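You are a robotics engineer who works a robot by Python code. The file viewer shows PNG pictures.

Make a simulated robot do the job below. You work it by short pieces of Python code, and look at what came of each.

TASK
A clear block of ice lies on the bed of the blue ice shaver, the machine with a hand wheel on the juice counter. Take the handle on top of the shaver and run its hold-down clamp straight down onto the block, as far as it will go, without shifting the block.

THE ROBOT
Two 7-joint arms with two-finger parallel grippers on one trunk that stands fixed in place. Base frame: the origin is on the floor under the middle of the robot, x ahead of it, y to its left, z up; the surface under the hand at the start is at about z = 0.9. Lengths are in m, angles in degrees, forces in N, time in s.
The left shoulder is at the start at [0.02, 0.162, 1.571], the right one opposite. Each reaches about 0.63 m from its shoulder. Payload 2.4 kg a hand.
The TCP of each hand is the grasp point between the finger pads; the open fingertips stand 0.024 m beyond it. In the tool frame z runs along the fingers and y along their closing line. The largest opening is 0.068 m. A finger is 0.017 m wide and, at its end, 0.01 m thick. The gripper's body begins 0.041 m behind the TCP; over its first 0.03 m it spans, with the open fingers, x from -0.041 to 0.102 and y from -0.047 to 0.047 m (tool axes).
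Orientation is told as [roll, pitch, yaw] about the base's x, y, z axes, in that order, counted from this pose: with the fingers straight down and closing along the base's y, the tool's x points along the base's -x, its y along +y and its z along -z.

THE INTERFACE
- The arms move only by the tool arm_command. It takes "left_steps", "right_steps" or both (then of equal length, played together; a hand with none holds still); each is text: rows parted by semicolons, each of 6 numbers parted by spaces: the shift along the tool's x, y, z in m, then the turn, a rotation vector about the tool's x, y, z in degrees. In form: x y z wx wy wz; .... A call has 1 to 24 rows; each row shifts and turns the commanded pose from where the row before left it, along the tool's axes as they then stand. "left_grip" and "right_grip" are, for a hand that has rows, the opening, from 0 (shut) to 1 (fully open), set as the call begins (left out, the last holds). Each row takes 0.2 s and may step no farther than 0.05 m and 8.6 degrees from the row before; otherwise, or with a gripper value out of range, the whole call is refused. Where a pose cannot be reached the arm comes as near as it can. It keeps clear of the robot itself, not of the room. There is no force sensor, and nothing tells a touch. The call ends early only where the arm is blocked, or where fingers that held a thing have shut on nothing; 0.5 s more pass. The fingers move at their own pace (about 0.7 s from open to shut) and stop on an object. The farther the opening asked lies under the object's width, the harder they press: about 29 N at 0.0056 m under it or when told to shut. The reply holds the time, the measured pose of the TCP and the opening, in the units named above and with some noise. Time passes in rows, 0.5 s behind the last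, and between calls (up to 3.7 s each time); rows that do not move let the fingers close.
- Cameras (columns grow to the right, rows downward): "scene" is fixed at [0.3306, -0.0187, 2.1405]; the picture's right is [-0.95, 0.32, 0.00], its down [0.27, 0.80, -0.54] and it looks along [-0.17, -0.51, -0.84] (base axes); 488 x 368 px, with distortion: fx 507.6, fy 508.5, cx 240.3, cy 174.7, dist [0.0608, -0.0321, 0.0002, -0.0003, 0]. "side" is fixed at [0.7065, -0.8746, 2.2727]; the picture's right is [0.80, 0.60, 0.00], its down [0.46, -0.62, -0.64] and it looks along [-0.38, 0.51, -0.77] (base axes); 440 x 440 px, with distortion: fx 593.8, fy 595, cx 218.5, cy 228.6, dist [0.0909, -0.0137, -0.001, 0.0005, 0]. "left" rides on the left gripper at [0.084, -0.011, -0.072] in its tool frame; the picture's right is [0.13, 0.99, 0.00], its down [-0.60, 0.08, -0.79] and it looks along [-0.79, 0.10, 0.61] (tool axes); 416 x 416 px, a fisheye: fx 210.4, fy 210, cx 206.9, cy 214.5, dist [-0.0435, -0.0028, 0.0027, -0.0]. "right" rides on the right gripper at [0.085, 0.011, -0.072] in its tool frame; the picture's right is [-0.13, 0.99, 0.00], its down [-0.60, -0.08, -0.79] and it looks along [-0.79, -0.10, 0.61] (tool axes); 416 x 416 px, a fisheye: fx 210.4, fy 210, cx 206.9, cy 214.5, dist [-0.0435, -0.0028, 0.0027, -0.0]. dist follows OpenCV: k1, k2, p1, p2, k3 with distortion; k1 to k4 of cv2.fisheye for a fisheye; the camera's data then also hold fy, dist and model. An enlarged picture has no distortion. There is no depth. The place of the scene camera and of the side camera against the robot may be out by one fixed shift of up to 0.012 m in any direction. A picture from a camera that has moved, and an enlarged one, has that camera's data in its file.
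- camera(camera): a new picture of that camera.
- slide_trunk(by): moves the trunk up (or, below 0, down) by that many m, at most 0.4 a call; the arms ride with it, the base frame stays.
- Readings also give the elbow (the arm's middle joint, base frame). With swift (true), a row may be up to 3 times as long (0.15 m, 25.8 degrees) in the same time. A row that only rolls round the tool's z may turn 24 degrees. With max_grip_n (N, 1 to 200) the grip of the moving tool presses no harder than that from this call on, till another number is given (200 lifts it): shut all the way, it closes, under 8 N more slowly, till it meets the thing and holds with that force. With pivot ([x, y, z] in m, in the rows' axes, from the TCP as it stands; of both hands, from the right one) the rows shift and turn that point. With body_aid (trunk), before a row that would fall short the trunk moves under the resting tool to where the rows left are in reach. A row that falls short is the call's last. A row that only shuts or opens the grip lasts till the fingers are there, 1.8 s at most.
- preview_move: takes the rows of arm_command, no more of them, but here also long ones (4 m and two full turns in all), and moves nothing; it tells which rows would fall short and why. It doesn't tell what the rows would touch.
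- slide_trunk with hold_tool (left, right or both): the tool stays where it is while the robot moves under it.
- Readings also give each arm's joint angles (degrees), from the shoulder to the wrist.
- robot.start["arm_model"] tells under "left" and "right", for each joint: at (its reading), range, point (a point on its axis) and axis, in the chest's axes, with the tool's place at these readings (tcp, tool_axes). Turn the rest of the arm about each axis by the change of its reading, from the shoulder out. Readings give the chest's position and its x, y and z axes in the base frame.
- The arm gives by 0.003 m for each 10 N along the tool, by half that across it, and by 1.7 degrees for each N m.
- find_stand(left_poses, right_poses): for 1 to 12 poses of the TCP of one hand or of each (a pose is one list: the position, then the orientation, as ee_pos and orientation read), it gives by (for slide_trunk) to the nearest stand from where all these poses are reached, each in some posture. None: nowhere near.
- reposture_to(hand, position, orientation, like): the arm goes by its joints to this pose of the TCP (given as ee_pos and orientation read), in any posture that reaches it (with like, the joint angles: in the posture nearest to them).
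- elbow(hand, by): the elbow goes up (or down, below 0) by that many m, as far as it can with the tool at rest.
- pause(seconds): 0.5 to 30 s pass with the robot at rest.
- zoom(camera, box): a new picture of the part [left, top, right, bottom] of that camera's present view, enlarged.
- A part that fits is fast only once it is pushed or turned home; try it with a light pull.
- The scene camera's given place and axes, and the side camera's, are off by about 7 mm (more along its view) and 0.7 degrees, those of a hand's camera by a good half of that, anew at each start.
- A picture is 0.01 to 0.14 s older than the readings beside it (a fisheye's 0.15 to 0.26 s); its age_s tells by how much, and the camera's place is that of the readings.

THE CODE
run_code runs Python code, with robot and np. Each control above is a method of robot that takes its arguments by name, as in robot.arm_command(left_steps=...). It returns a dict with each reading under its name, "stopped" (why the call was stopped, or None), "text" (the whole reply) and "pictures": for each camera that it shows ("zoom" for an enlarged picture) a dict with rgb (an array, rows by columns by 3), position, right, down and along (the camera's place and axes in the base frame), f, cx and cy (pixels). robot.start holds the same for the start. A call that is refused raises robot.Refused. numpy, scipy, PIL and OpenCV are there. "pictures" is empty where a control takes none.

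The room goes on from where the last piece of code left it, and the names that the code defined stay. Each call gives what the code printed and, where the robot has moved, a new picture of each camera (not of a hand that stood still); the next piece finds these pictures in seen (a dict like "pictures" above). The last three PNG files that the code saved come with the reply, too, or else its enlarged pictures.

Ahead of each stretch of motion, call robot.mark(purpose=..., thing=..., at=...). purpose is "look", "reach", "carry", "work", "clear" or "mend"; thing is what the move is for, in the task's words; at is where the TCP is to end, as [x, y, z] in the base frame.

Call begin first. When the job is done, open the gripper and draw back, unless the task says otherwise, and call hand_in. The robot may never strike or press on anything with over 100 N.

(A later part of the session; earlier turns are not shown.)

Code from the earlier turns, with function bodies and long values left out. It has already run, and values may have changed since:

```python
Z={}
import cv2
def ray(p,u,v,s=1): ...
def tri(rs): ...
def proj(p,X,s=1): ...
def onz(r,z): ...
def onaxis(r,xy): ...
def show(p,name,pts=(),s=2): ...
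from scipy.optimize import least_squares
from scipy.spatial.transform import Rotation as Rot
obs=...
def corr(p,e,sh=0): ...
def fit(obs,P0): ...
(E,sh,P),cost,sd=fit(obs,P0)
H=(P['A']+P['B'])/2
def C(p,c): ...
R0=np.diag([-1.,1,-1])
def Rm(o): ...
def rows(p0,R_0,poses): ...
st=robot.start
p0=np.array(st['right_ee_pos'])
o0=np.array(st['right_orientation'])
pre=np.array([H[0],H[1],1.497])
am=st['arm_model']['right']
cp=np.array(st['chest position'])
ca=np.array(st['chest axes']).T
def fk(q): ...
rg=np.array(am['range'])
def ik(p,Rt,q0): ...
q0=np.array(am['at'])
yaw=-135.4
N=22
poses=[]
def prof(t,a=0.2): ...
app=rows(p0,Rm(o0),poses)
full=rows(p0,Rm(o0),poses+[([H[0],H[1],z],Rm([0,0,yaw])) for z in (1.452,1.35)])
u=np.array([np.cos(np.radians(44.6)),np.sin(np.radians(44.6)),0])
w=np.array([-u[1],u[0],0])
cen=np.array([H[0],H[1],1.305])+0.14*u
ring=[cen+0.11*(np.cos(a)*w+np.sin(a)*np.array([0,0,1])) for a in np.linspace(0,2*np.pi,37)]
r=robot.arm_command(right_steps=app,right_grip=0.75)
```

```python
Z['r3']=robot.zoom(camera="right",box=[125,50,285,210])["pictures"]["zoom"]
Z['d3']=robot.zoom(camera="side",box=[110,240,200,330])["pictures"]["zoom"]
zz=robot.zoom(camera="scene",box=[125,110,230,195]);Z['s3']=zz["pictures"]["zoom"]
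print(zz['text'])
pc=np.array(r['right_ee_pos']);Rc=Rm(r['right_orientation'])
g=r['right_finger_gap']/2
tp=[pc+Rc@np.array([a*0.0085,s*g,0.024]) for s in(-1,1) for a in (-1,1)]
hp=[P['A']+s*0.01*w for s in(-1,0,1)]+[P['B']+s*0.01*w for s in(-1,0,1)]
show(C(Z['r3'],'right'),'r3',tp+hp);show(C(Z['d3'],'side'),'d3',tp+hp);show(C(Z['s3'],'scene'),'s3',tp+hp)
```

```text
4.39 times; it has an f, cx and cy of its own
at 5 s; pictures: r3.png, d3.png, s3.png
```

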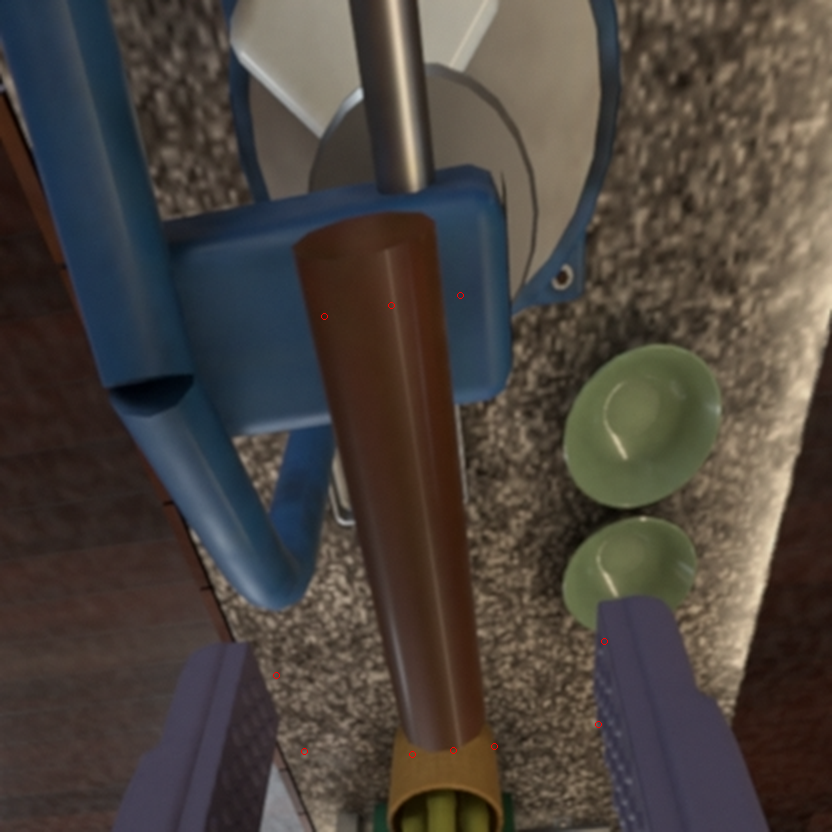

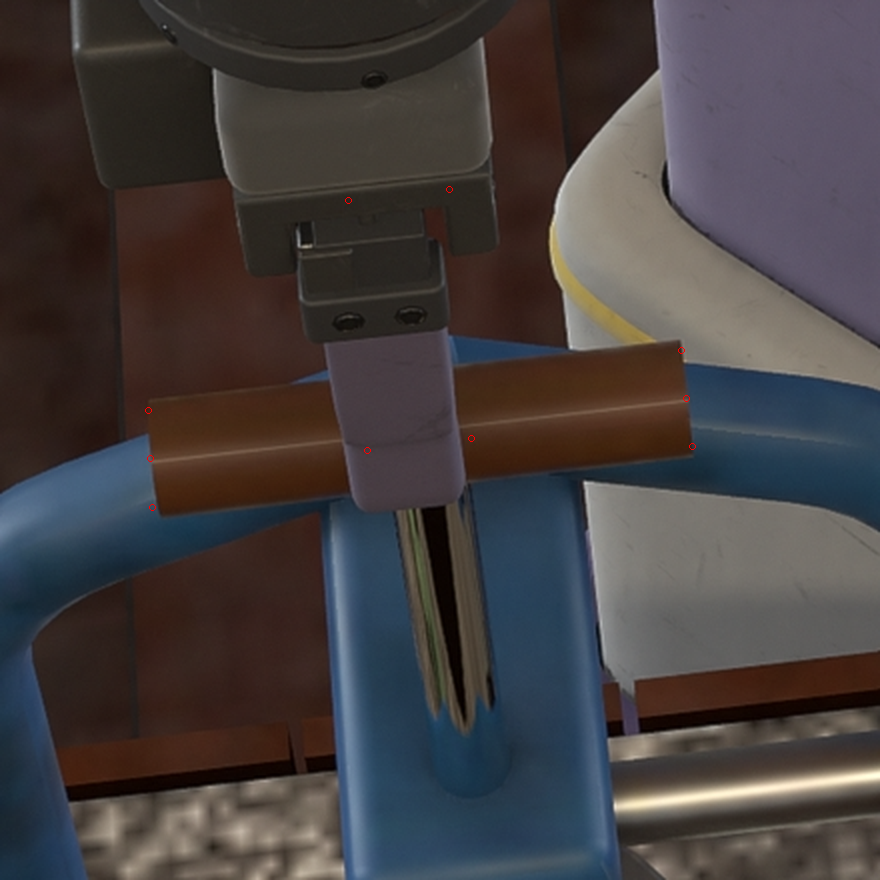

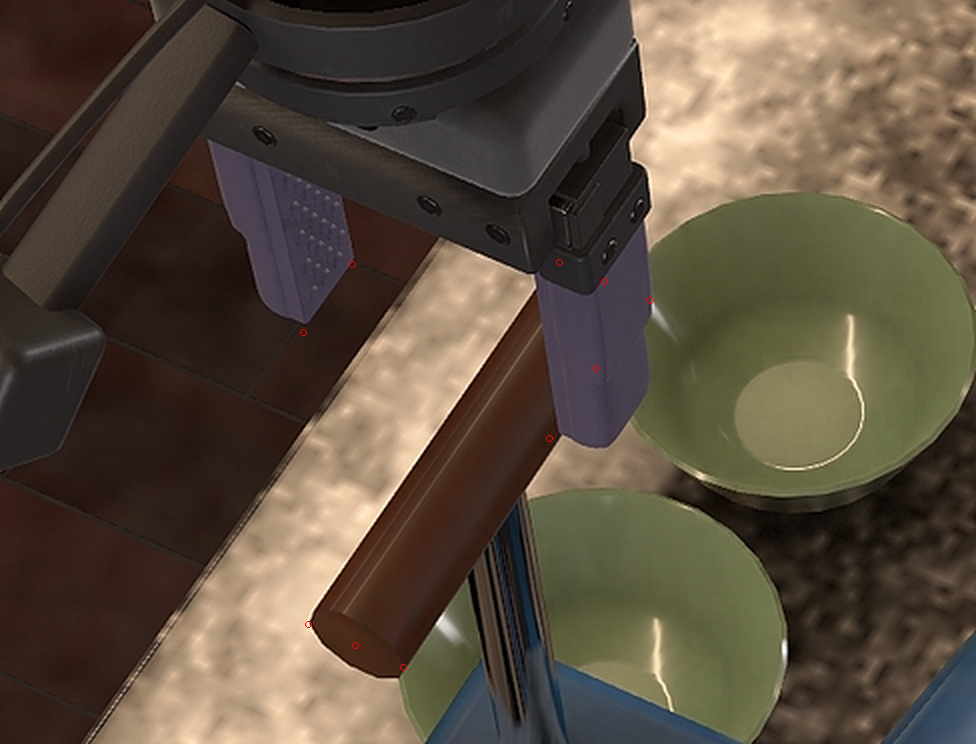

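```python
gg=g+0.001
T=lambda a,s:pc+Rc@np.array([a*0.0085,s*gg,0.024])
print(proj(Z['r3'],[T(1,-1),T(-1,-1),T(1,1),T(-1,1)],2),proj(Z['s3'],[T(1,1),T(-1,1)],2))
obs2=obs+[('right',Z['r3'],(366,237),'B'),('right',Z['r3'],(444,730),'A'),
('right',Z['r3'],(250,643),T(1,-1)),('right',Z['r3'],(279,718),T(-1,-1)),('right',Z['r3'],(599,602),T(1,1)),('right',Z['r3'],(594,690),T(-1,1)),
('scene',Z['s3'],(306,324),T(1,1)),('scene',Z['s3'],(354,259),T(-1,1)),
('side',Z['d3'],(410,508),pc+Rc@np.array([0,g+0.009,0.024]))]
(E,sh,P),cost,sd=fit(obs2,P)
print(E,sh,cost);print(P);print(sd)
H=(P['A']+P['B'])/2; v=P['B']-P['A'];print(H,np.degrees(np.arctan2(v[1],v[0])),np.linalg.norm(v))
print('in tool',Rc.T@(H-pc))
print('disc',onaxis(ray(C(Z['d2'],'side'),333,150,2),H))
```

```text
[[266.6827 697.3111]
 [294.7121 768.4284]
 [593.4623 663.5827]
 [588.9789 741.18  ]] [[345.4047 369.7516]
 [393.4915 302.2092]]
{'scene': array([-0.0008, -0.0012,  0.0048, -0.0048,  0.0004, -0.0042]), 'side': array([-0.0002, -0.0014,  0.0137, -0.003 , -0.0031, -0.0027]), 'right': array([ 0.0014,  0.0069,  0.0071, -0.0009, -0.0056, -0.0001])} [-0.0055  0.0022 -0.0072] 17.64163531203026
{'A': array([ 0.2433, -0.5193,  1.4417]), 'B': array([ 0.3079, -0.4552,  1.4416]), 'rod': array([ 0.2759, -0.4871,  1.3319]), 'bf': array([ 0.3288, -0.4785,  1.1471]), 'bb': array([ 0.2593, -0.4083,  1.147 ])}
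{'A': array([0.0007, 0.0008, 0.0011]), 'B': array([0.0006, 0.0007, 0.0011]), 'rod': array([0.0007, 0.0008, 0.0017]), 'bf': array([0.0013, 0.0013, 0.003 ]), 'bb': array([0.0012, 0.0011, 0.003 ])}
[ 0.2756 -0.4872  1.4416] 44.78740175254341 0.09101008216669534
in tool [ 0.0019 -0.0023  0.0562]
disc (array([ 0.2754, -0.4875,  1.2424]), [0.0004, 0.0004])
at 5 s; pictures: none, as the robot has not moved
```

```python
Rg=Rm([0,0,-135.2])
G=H+Rg@np.array([0,-0.0005,0]);G[2]=H[2]+0.013
poses=[]
for s,sx in((0.2,0.5),(0.55,0.9),(0.85,1),(1,1)):
    q=pc+(G-pc)*sx;q[2]=pc[2]+(G[2]-pc[2])*s;poses.append((q,Rg))
robot.mark(purpose="reach",thing="handle on top of the shaver",at=[float(x) for x in G])
r=robot.arm_command(right_steps=rows(pc,Rc,poses))
print(G,r['right_ee_pos'],r['right_orientation'],r['stopped'])
if r['stopped'] is None and np.linalg.norm(np.array(r['right_ee_pos'])-G)<0.003:
    r=robot.arm_command(right_steps="0 0 0 0 0 0",right_grip=0)
print(r['text'])
Z['r4']=robot.zoom(camera="right",box=[125,60,285,220])["pictures"]["zoom"]
Z['d4']=robot.zoom(camera="side",box=[100,260,240,400])["pictures"]["zoom"]
Z['s4']=robot.zoom(camera="scene",box=[125,110,230,195])["pictures"]["zoom"]
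for n in('r4','d4','s4'):show(Z[n],n)
```

```text
[ 0.2753 -0.4869  1.4546] [0.2757, -0.4885, 1.4552] [0.0, -0.1, -135.2] None
clock: 7.4
left_ee_pos: [0.2762, -0.0379, 1.6046]
left_orientation: [0.1, 0.1, 0.0]
left_finger_gap: 0.0678
left_joint angles: [126.6, 9.2, -86.9, 85.0, -54.4, 100.8, -99.7]
left_elbow: [0.2139, 0.1745, 1.7134]
right_ee_pos: [0.2759, -0.4886, 1.455]
right_orientation: [0.4, 0.1, -135.2]
right_finger_gap: 0.0197
right_joint angles: [-16.7, 112.0, -2.0, 69.0, -62.9, 79.7, -65.2]
right_elbow: [0.0719, -0.3847, 1.6494]
right joints allow a turn about the tool's z of: [270.0, -110.0]
trunk travel left (down, up): [-0.784, 0.066]
chest position: [0.0057, -0.0049, 1.5707]
chest axes: [[1.0, 0.0, -0.0042], [0.0, 1.0, 0.0031], [0.0042, -0.0031, 1.0]]
at 7 s; pictures: scene, right, side, r4.png, d4.png, s4.png
```

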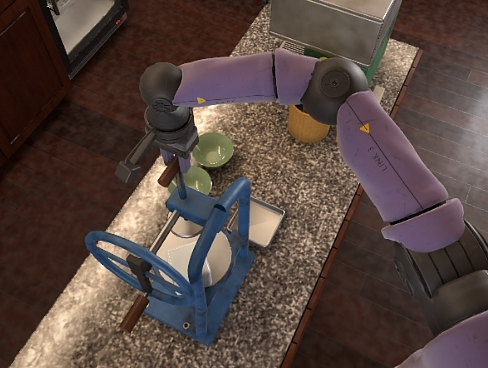

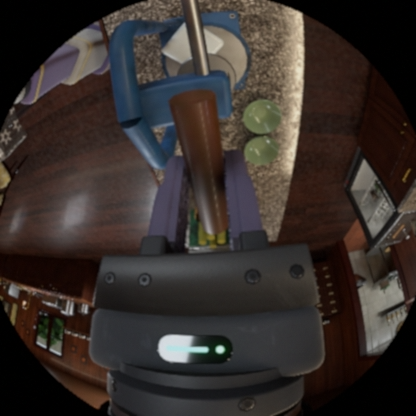

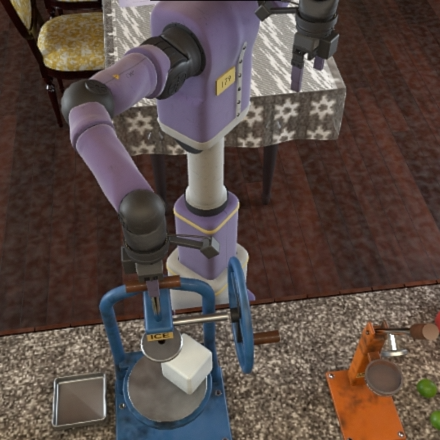

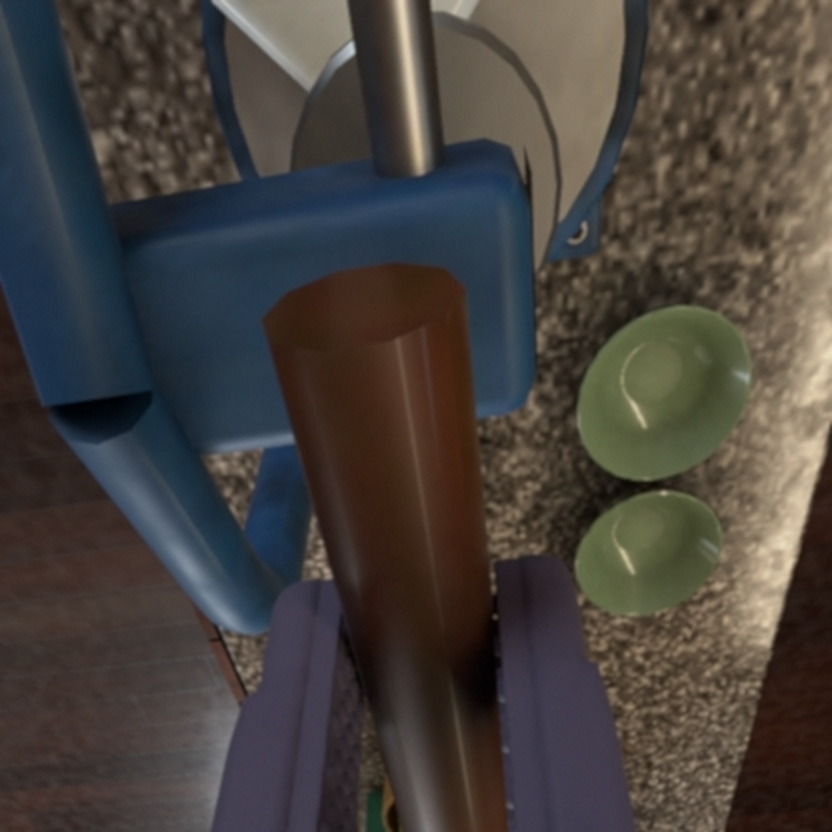

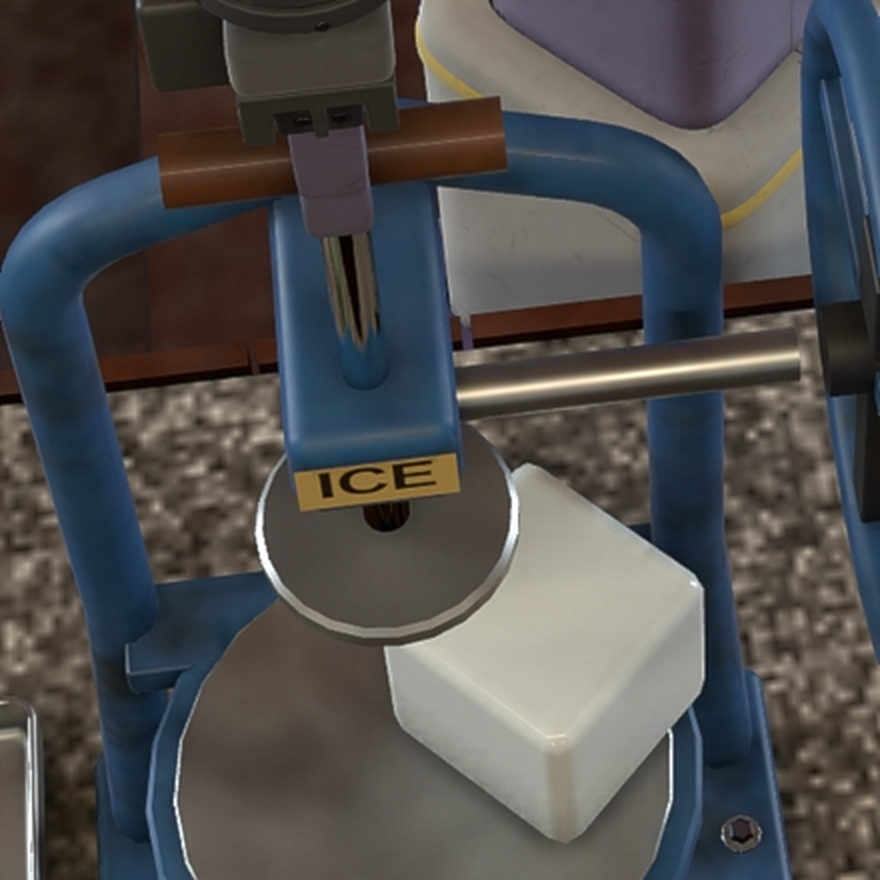

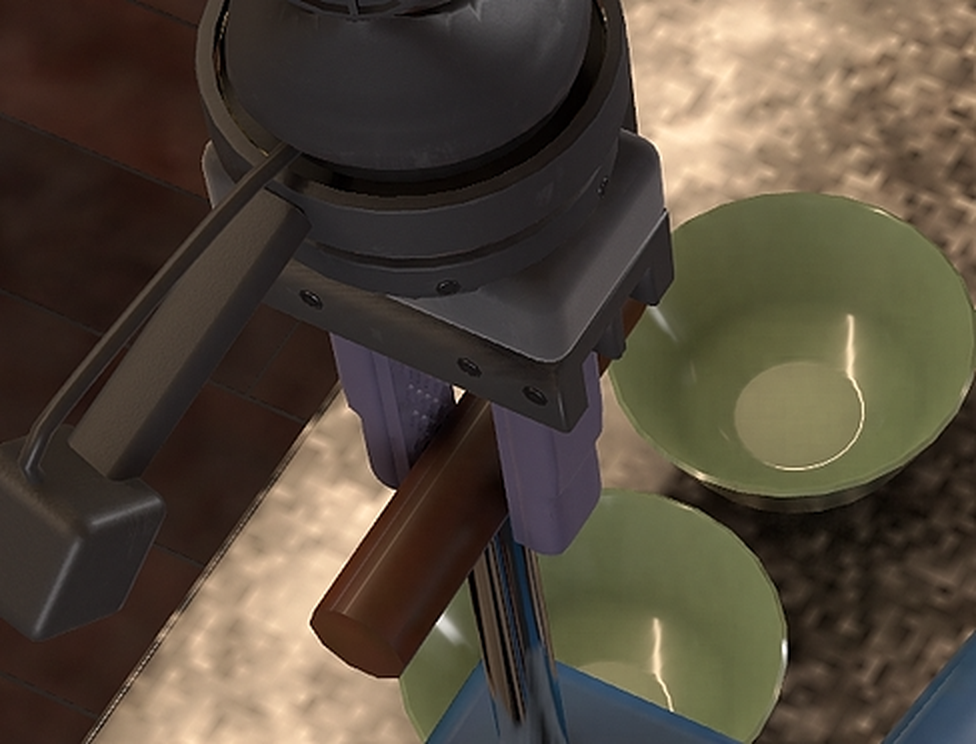

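```python
pg=np.array(r['right_ee_pos'])
robot.mark(purpose="work",thing="hold-down clamp of the ice shaver",at=[float(pg[0]),float(pg[1]),float(pg[2]-0.078)])
r=robot.arm_command(right_steps='; '.join('0 0 %.4f 0 0 0'%d for d in (0.004,0.008,0.01,0.01,0.01,0.01,0.01,0.008,0.005,0.003)))
print(r['text'])
Z['r5']=robot.zoom(camera="right",box=[125,60,285,220])["pictures"]["zoom"]
Z['d5']=robot.zoom(camera="side",box=[100,260,240,400])["pictures"]["zoom"]
Z['s5']=robot.zoom(camera="scene",box=[145,200,245,300])["pictures"]["zoom"]
for n in('r5','d5','s5'):show(Z[n],n)
```

```text
clock: 9.6
left_ee_pos: [0.276, -0.0381, 1.6046]
left_orientation: [0.1, 0.1, 0.0]
left_finger_gap: 0.0678
left_joint angles: [126.5, 9.2, -86.9, 84.8, -54.4, 100.9, -99.8]
left_elbow: [0.2139, 0.1745, 1.7134]
right_ee_pos: [0.2756, -0.4889, 1.3764]
right_orientation: [0.4, 0.0, -135.1]
right_finger_gap: 0.0197
right_joint angles: [-32.6, 107.9, 2.3, 70.0, -63.4, 66.7, -64.7]
right_elbow: [0.0842, -0.3913, 1.6206]
right joints allow a turn about the tool's z of: [280.0, -110.0]
trunk travel left (down, up): [-0.784, 0.066]
chest position: [0.0049, -0.005, 1.5707]
chest axes: [[1.0, -0.0001, -0.0037], [0.0001, 1.0, 0.0031], [0.0037, -0.0031, 1.0]]
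at 10 s; pictures: scene, right, side, r5.png, d5.png, s5.png
```

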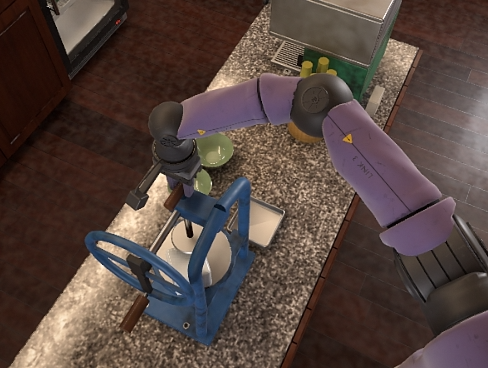

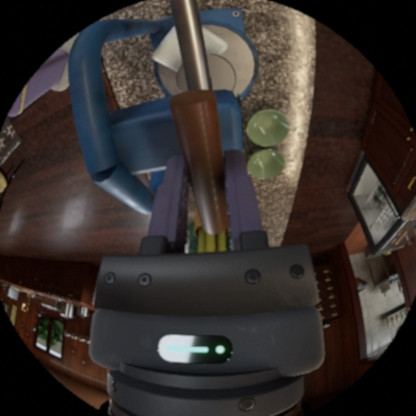

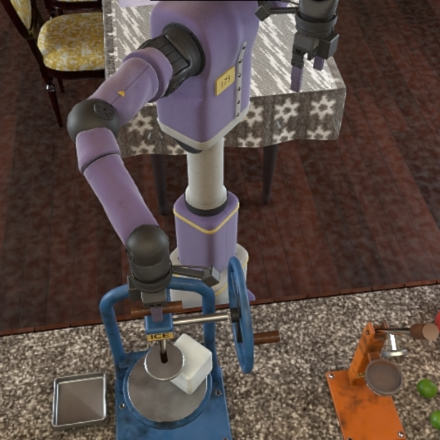

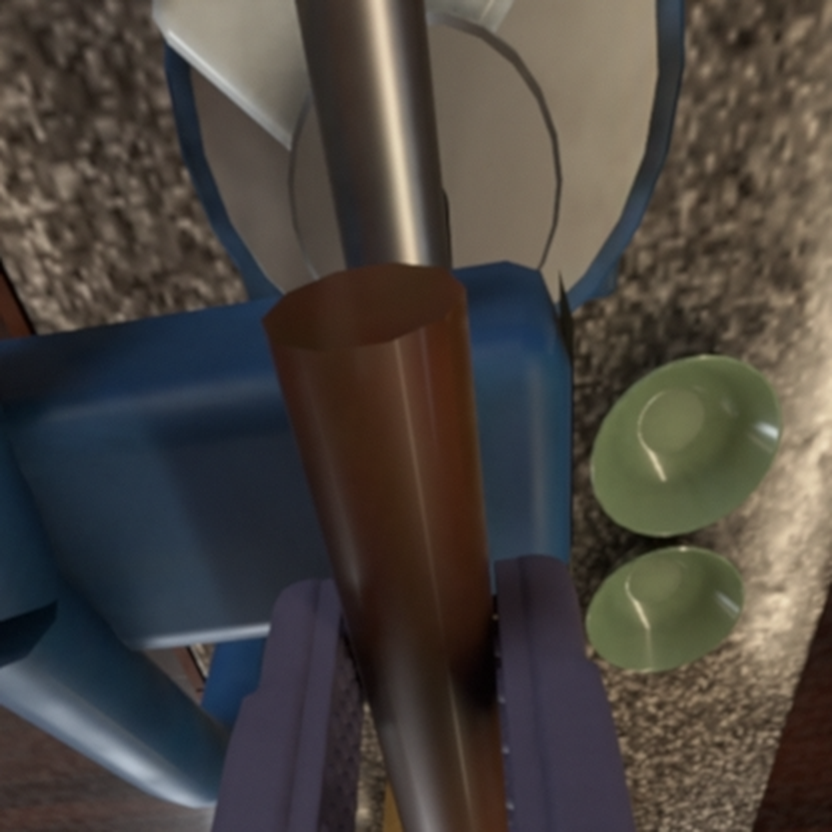

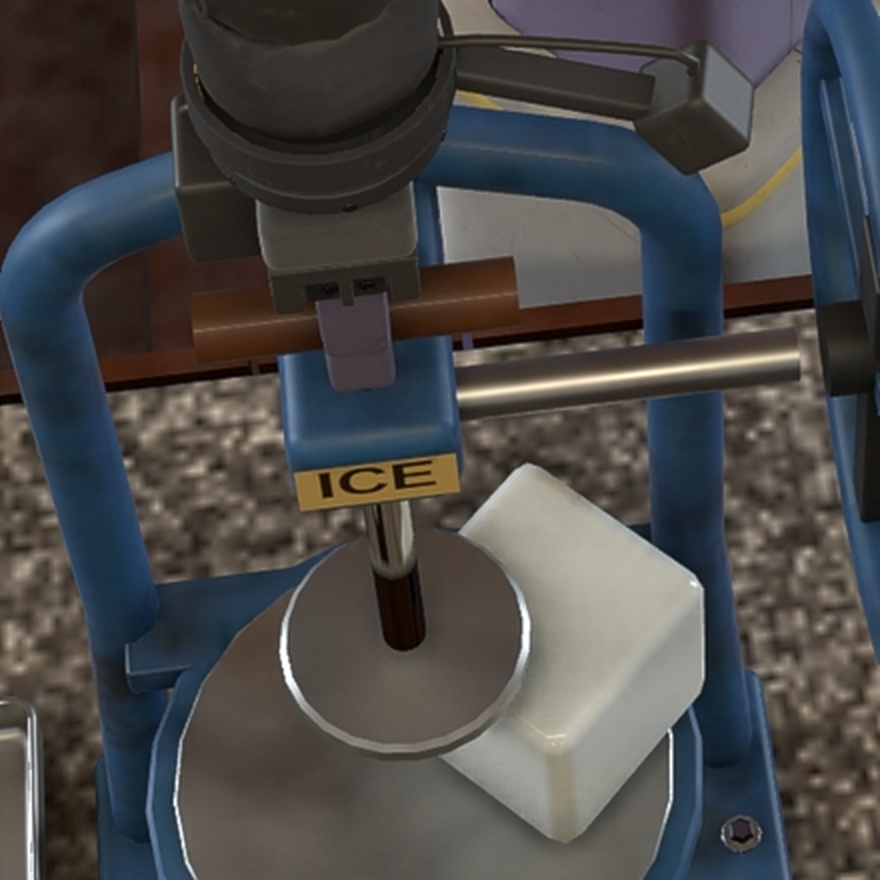

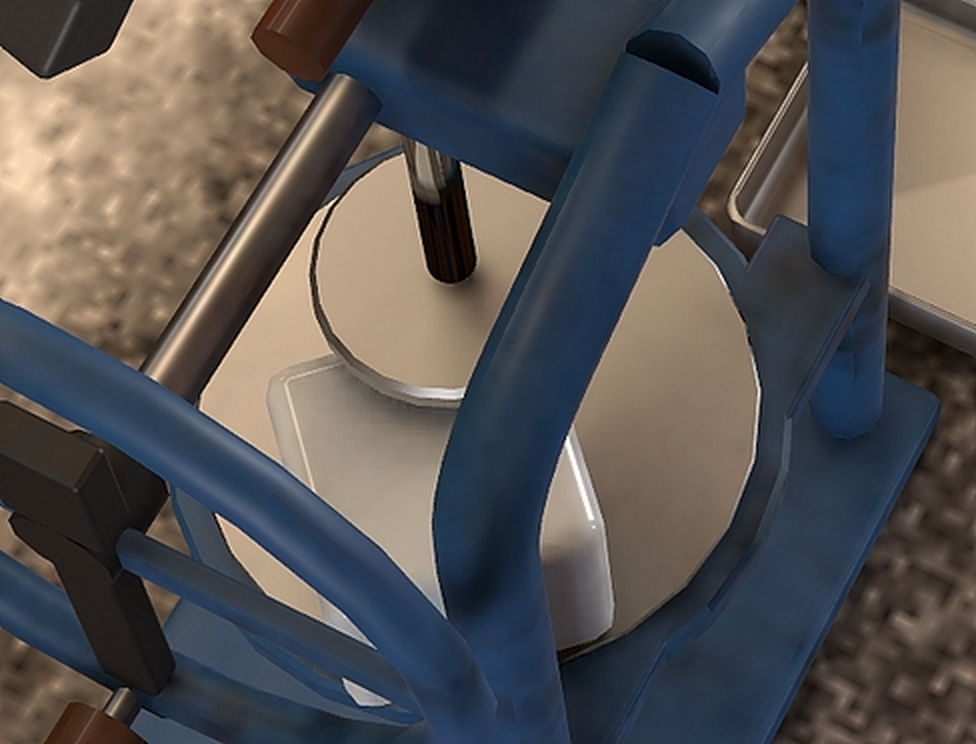

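```python
print('disc',tri([ray(C(Z['d5'],'side'),405,634,2),ray(C(Z['s5'],'scene'),453,263,2)]))
p1=np.array(r['right_ee_pos'])
robot.mark(purpose="work",thing="hold-down clamp of the ice shaver",at=[float(p1[0]),float(p1[1]),float(p1[2]-0.014)])
r=robot.arm_command(right_steps='; '.join('0 0 %.4f 0 0 0'%d for d in (0.003,0.003,0.003,0.002,0.002,0.001)))
print(r['text'])
Z['r6']=robot.zoom(camera="right",box=[125,60,285,220])["pictures"]["zoom"]
Z['d6']=robot.zoom(camera="side",box=[100,260,240,400])["pictures"]["zoom"]
Z['s6']=robot.zoom(camera="scene",box=[145,200,245,300])["pictures"]["zoom"]
for n in('r6','d6','s6'):show(Z[n],n)
```

```text
disc (array([ 0.2753, -0.4872,  1.1696]), [0.0004, 0.0004])
clock: 10.9
left_ee_pos: [0.2754, -0.0366, 1.6049]
left_orientation: [0.1, 0.1, 0.0]
left_finger_gap: 0.0678
left_joint angles: [126.4, 9.1, -87.0, 84.5, -54.5, 100.9, -100.0]
left_elbow: [0.2099, 0.1728, 1.7148]
right_ee_pos: [0.2747, -0.4873, 1.3662]
right_orientation: [0.4, 0.0, -135.1]
right_finger_gap: 0.0197
right_joint angles: [-37.2, 108.2, 4.4, 68.7, -62.0, 64.9, -65.6]
right_elbow: [0.0866, -0.3895, 1.6165]
right joints allow a turn about the tool's z of: [280.0, -110.0]
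trunk travel left (down, up): [-0.784, 0.066]
chest position: [0.0048, -0.0034, 1.5704]
chest axes: [[1.0, -0.0001, -0.0027], [0.0001, 1.0, 0.0025], [0.0027, -0.0025, 1.0]]
at 11 s; pictures: scene, right, side, r6.png, d6.png, s6.png
```

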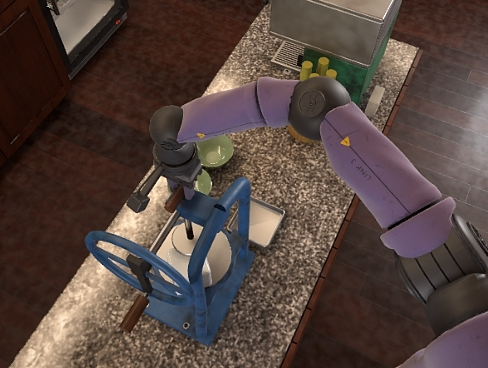

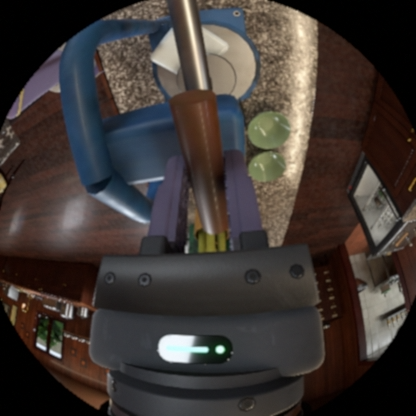

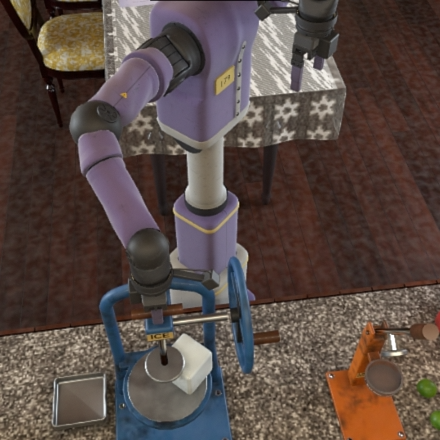

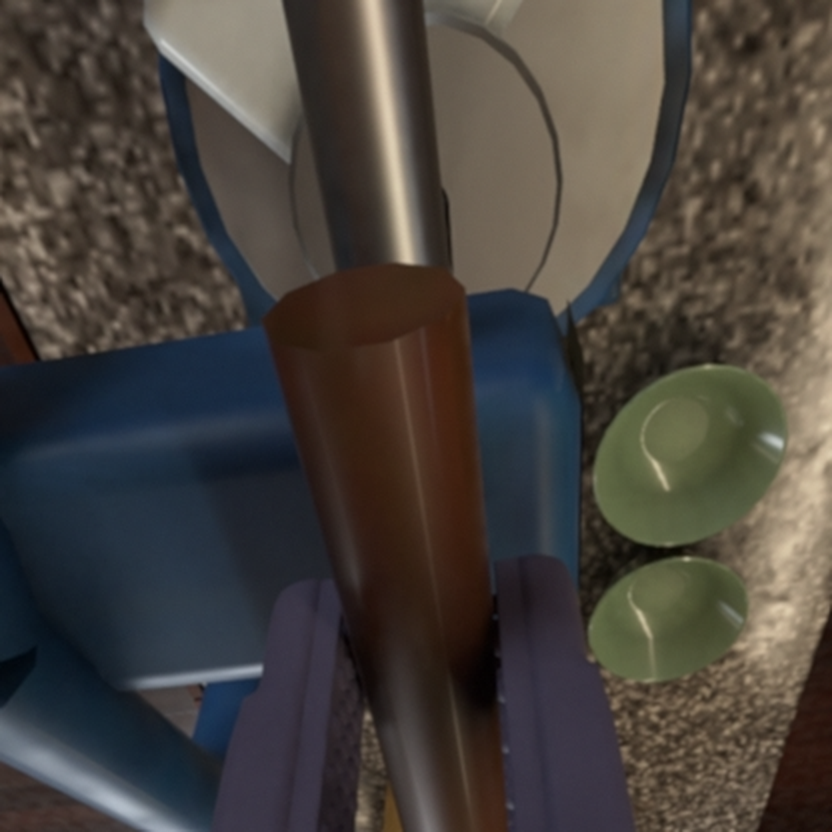

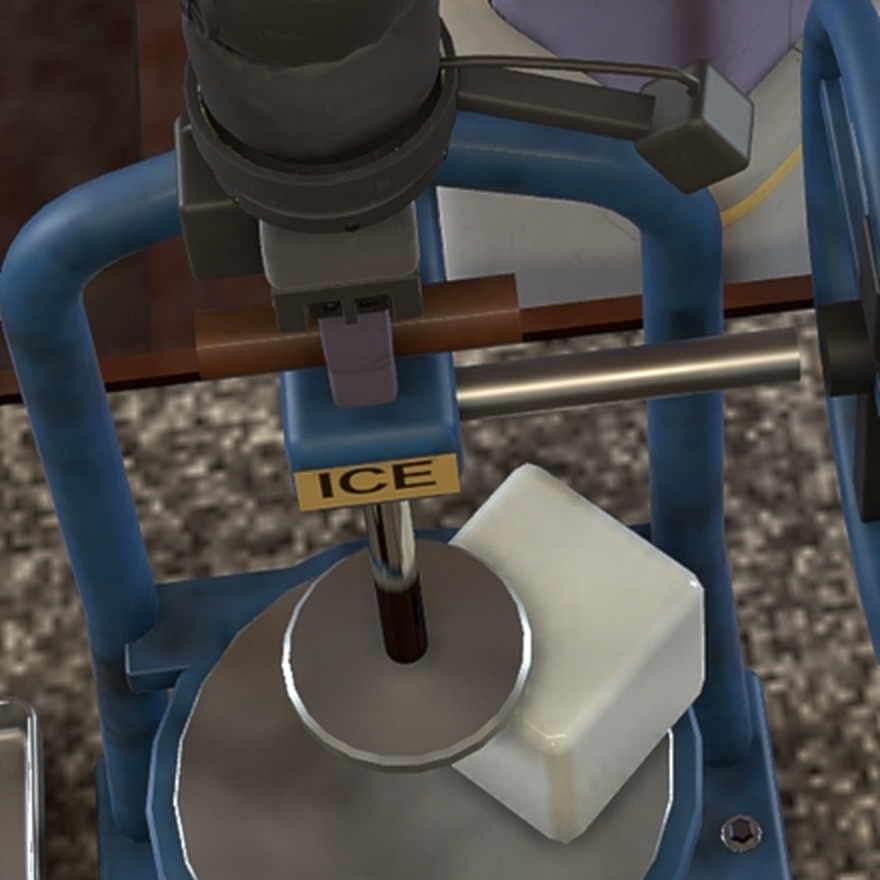

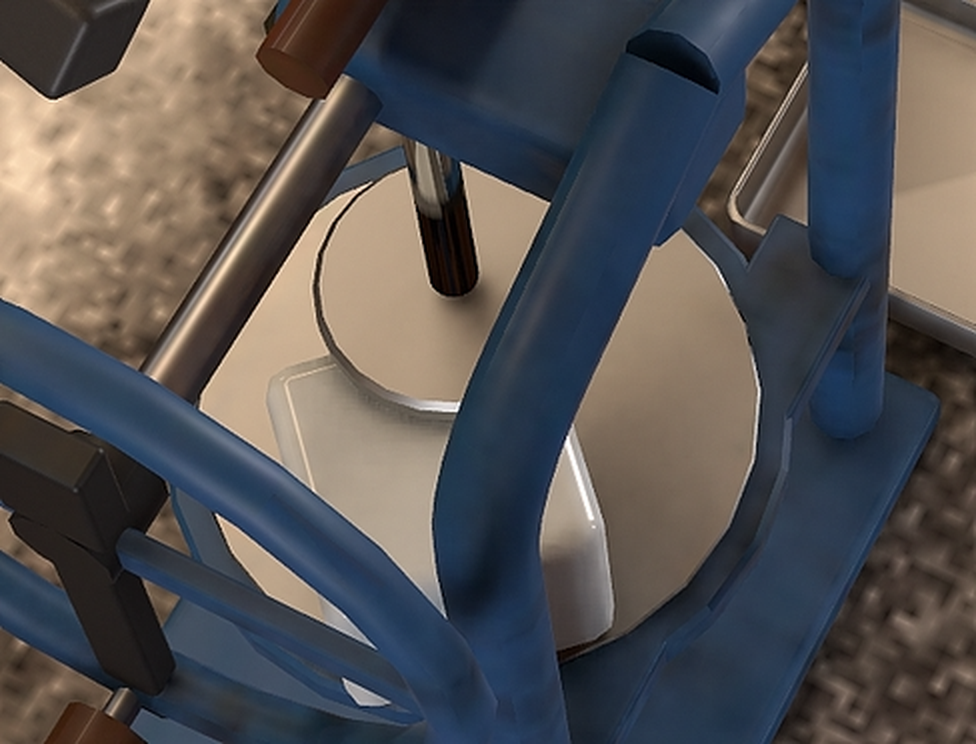

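```python
p2=np.array(r['right_ee_pos'])
robot.mark(purpose="work",thing="hold-down clamp of the ice shaver",at=[float(p2[0]),float(p2[1]),float(p2[2]-0.002)])
r=robot.arm_command(right_steps='0 0 0.002 0 0 0; 0 0 0.002 0 0 0')
print(r['text'])
Z['r7']=robot.zoom(camera="right",box=[125,60,285,220])["pictures"]["zoom"]
Z['d7']=robot.zoom(camera="side",box=[100,260,240,400])["pictures"]["zoom"]
Z['s7']=robot.zoom(camera="scene",box=[145,200,245,300])["pictures"]["zoom"]
for n in('r7','d7','s7'):show(Z[n],n)
def shift(a,b,box,m=30):
    l,t,rr,bb=box
    f=lambda p:cv2.resize(cv2.cvtColor(p['rgb'],cv2.COLOR_RGB2GRAY),None,fx=8,fy=8,interpolation=cv2.INTER_CUBIC)
    A,B=f(a),f(b)
    res=cv2.matchTemplate(B[(t-m)*4:(bb+m)*4,(l-m)*4:(rr+m)*4],A[t*4:bb*4,l*4:rr*4],cv2.TM_CCOEFF_NORMED)
    _,v,_,loc=cv2.minMaxLoc(res);return np.array(loc)/4-m,round(v,3)
print('rod foot 5->6',shift(Z['d5'],Z['d6'],(360,610,450,680)),'6->7',shift(Z['d6'],Z['d7'],(360,620,450,690)))
print('block',shift(Z['d4'],Z['d7'],(540,700,680,845)))
```

```text
clock: 11.6
left_ee_pos: [0.275, -0.0363, 1.6048]
left_orientation: [0.1, 0.1, 0.0]
left_finger_gap: 0.0678
left_joint angles: [126.3, 8.7, -87.2, 83.8, -54.7, 101.0, -100.4]
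left_elbow: [0.2108, 0.1716, 1.7158]
right_ee_pos: [0.2746, -0.4873, 1.3661]
right_orientation: [0.6, 0.0, -135.2]
right_finger_gap: 0.0197
right_joint angles: [-38.7, 108.5, 5.3, 67.9, -61.5, 64.4, -66.0]
right_elbow: [0.0888, -0.3883, 1.6155]
right joints allow a turn about the tool's z of: [290.0, -110.0]
trunk travel left (down, up): [-0.784, 0.066]
chest position: [0.0028, -0.0027, 1.5703]
chest axes: [[1.0, -0.0002, -0.0014], [0.0002, 1.0, 0.0015], [0.0014, -0.0015, 1.0]]
rod foot 5->6 (array([ 2.  , 12.75]), 0.999) 6->7 (array([0., 0.]), 0.999)
block (array([0., 0.]), 0.993)
at 12 s; pictures: scene, side, r7.png, d7.png, s7.png
```

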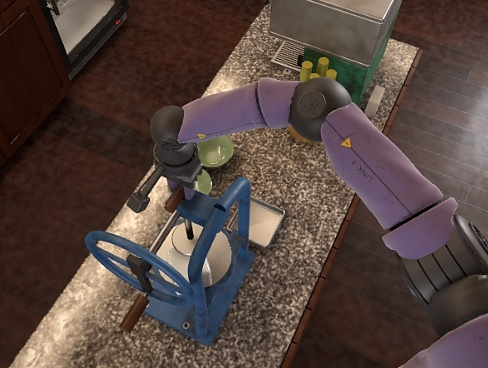

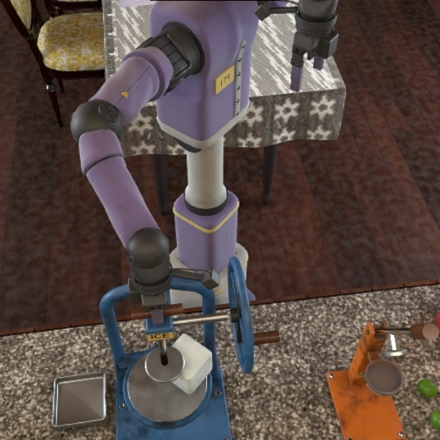

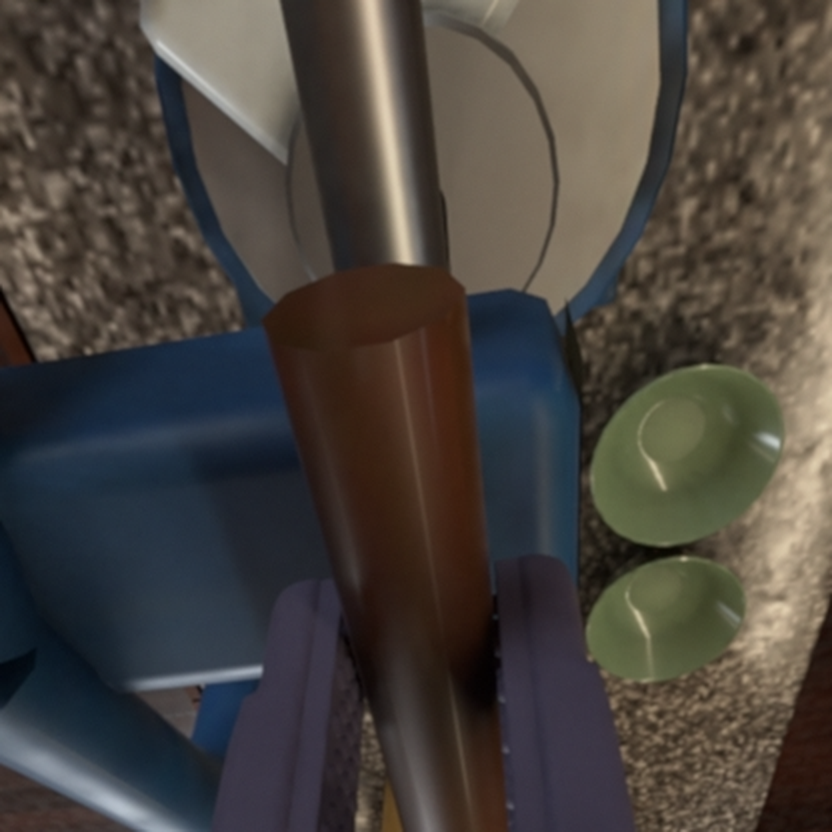

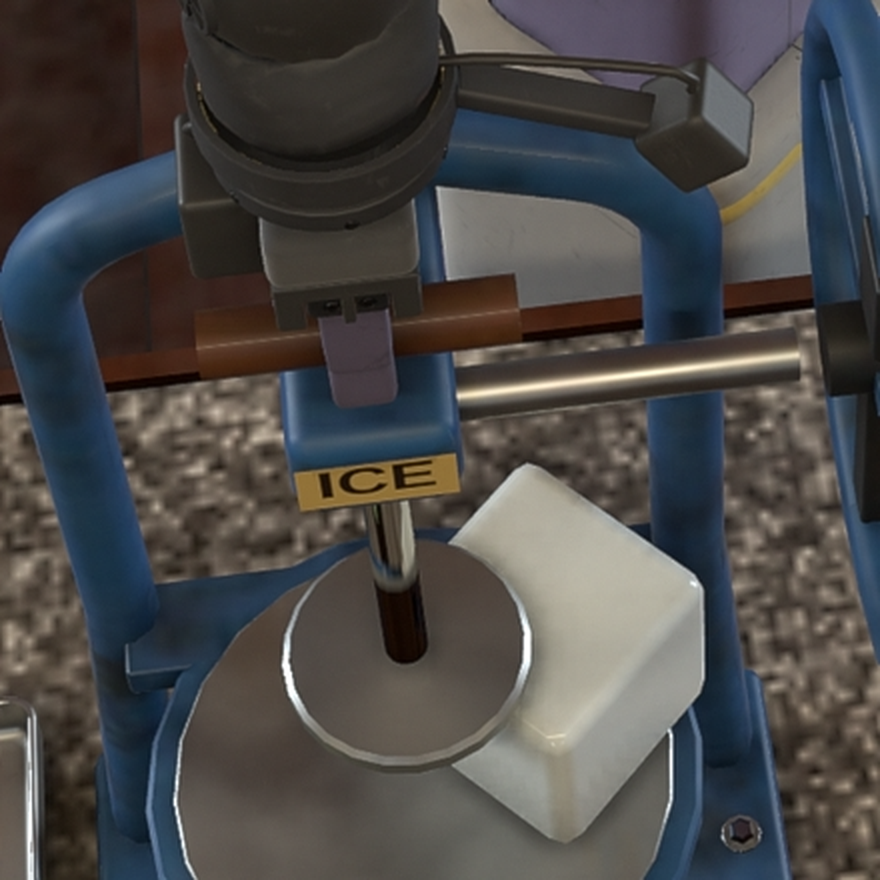

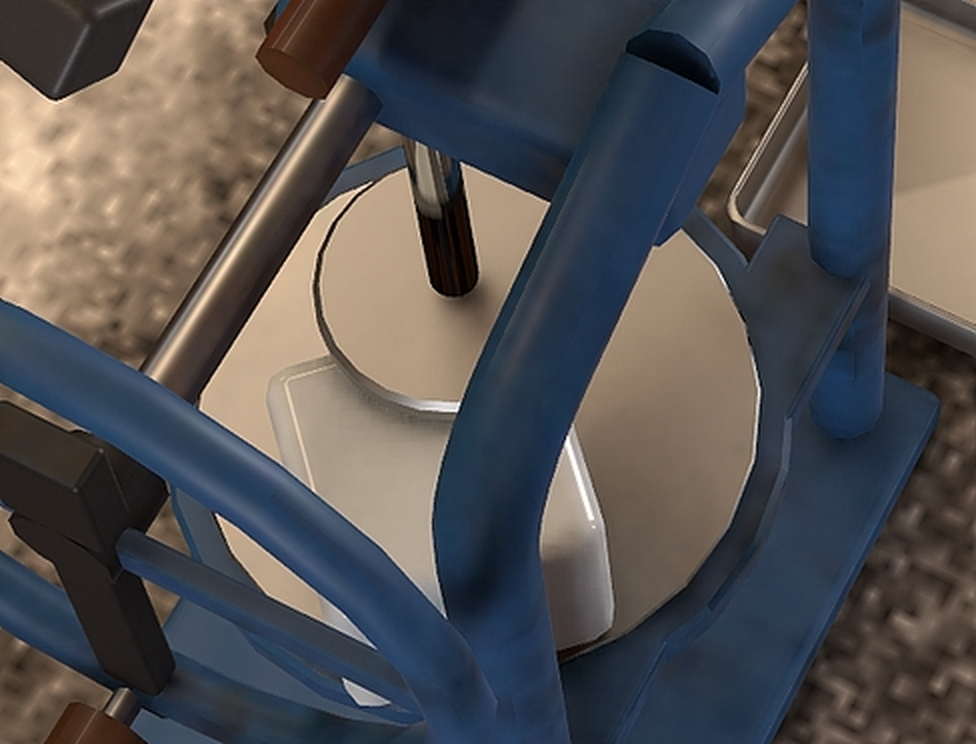

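```python
p3=np.array(r['right_ee_pos'])
robot.mark(purpose="clear",thing="handle on top of the shaver",at=[float(p3[0]),float(p3[1]),float(p3[2]+0.138)])
r=robot.arm_command(right_steps='; '.join('0 0 %.4f 0 0 0'%-d for d in (0.006,0,0,0,0.008,0.018,0.028,0.032,0.028,0.018,0.008)),right_grip=0.9)
print(r['text'])
Z['r8']=robot.zoom(camera="right",box=[125,5,285,165])["pictures"]["zoom"]
Z['d8']=robot.zoom(camera="side",box=[100,260,240,400])["pictures"]["zoom"]
Z['s8']=robot.zoom(camera="scene",box=[145,200,245,300])["pictures"]["zoom"]
for n in('r8','d8','s8'):show(Z[n],n)
print('rod foot 7->8',shift(Z['d7'],Z['d8'],(360,620,450,690)))
print('block',shift(Z['d4'],Z['d8'],(540,700,680,845)),shift(Z['s2'],Z['s8'],(545,490,625,650)))
```

```text
clock: 15.0
left_ee_pos: [0.2758, -0.037, 1.605]
left_orientation: [0.1, 0.1, 0.0]
left_finger_gap: 0.0678
left_joint angles: [126.6, 9.2, -86.9, 84.9, -54.4, 100.9, -99.7]
left_elbow: [0.2114, 0.1752, 1.714]
right_ee_pos: [0.2716, -0.4859, 1.5051]
right_orientation: [0.3, 0.0, -135.0]
right_finger_gap: 0.0604
right_joint angles: [-12.8, 116.6, -1.0, 65.9, -60.6, 87.3, -66.7]
right_elbow: [0.0695, -0.3791, 1.6689]
right joints allow a turn about the tool's z of: [270.0, -100.0]
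trunk travel left (down, up): [-0.784, 0.066]
chest position: [0.0047, -0.0039, 1.5698]
chest axes: [[1.0, 0.0, -0.0038], [0.0, 1.0, 0.0028], [0.0038, -0.0028, 1.0]]
rod foot 7->8 (array([0., 0.]), 0.999)
block (array([0., 0.]), 0.993) (array([0.  , 0.25]), 0.971)
at 15 s; pictures: scene, right, side, r8.png, d8.png, s8.png
```

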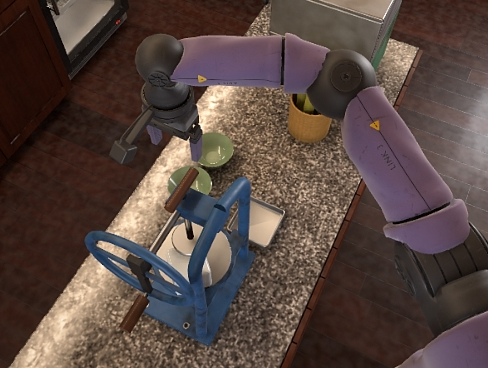

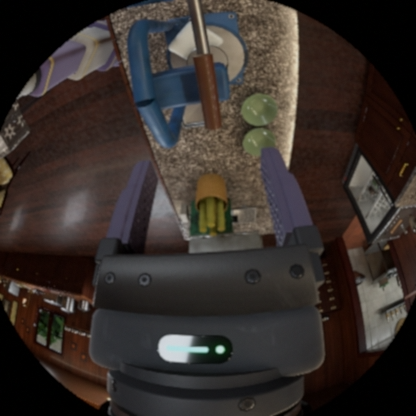

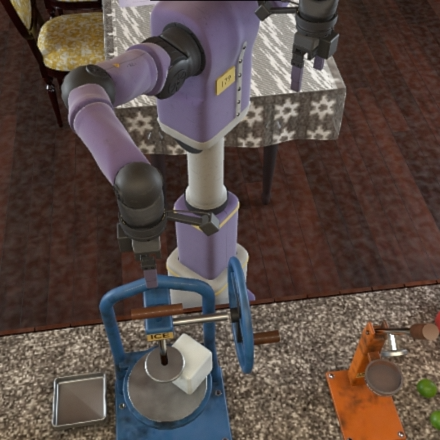

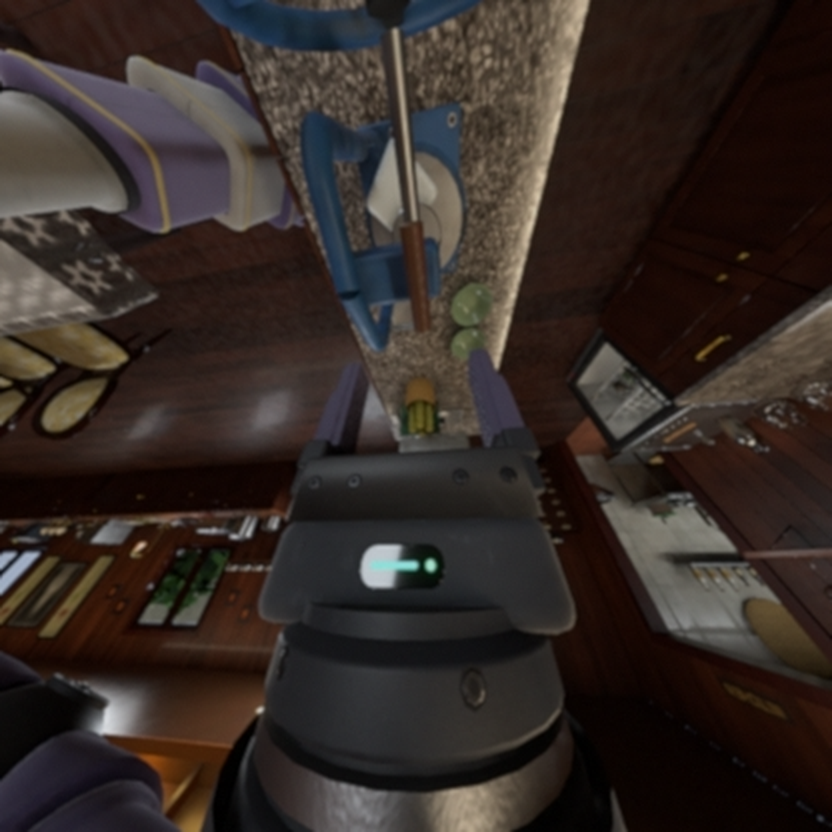

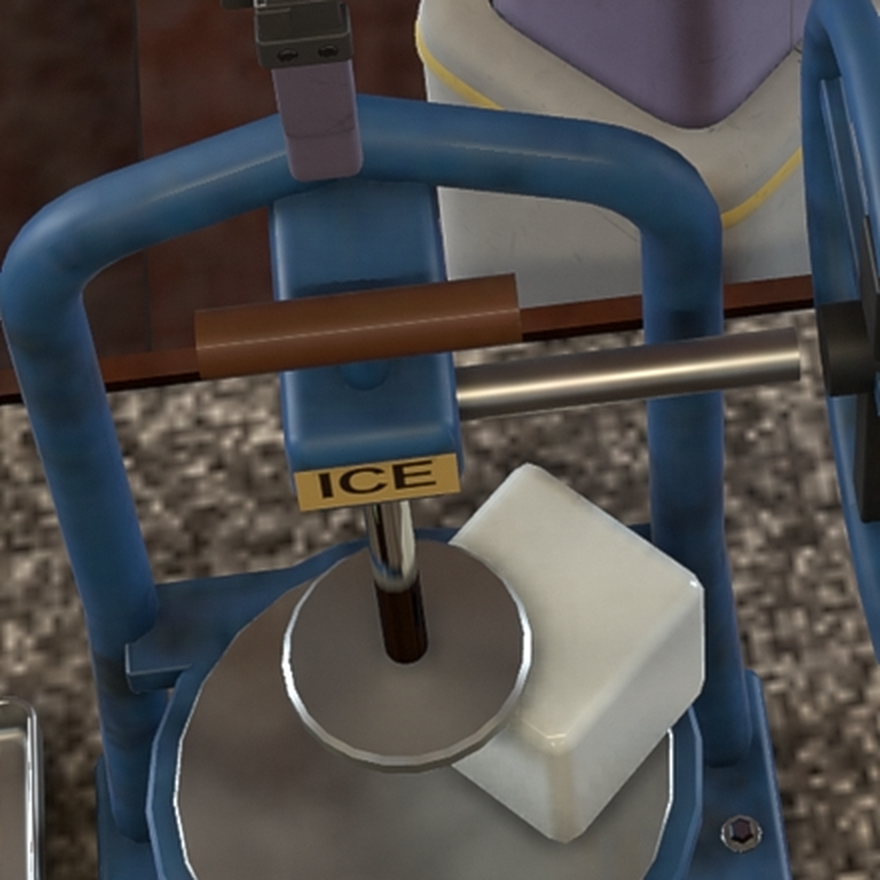

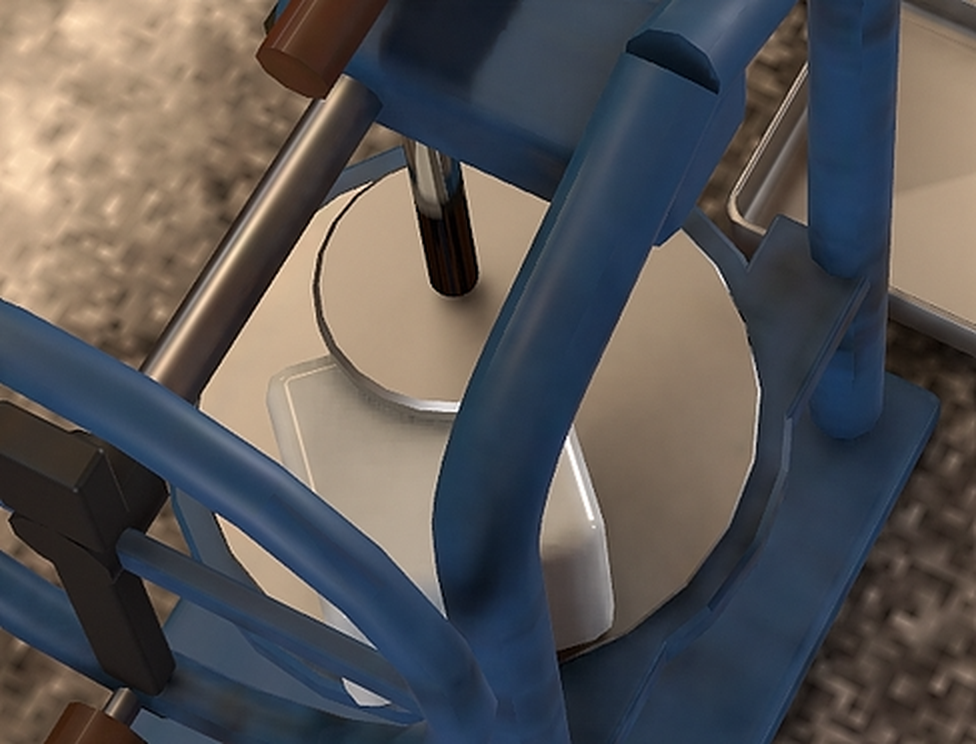

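```python
pd=C(Z['d8'],'side');ps=C(Z['s8'],'scene')
dc=tri([ray(pd,407,647,2),ray(ps,456,277,2)])[0]
rad=np.linalg.norm(onz(ray(pd,282,665,2),dc[2]-.003)-onz(ray(pd,533,642,2),dc[2]-.003))/2
zs_=np.linspace(1.13,1.17,401)
for p,uv in((pd,(412,773)),(ps,(440,421))):
    e=[abs(np.linalg.norm((onz(ray(p,*uv,2),z)-dc)[:2])-rad) for z in zs_];print('lower rim z',zs_[np.argmin(e)])
print('disc top',dc,'r',rad,'block bevel z',P['bf'][2],P['bb'][2])
print('fingertip clearance over head at stop',p3[2]-0.024-P['rod'][2])
```

```text
lower rim z 1.1543999999999999
lower rim z 1.1522999999999999
disc top [ 0.2752 -0.4871  1.1605] r 0.04018912968944411 block bevel z 1.1470882098362345 1.1469800803625452
fingertip clearance over head at stop 0.010244142201014439
at 15 s; pictures: none, as the robot has not moved
```

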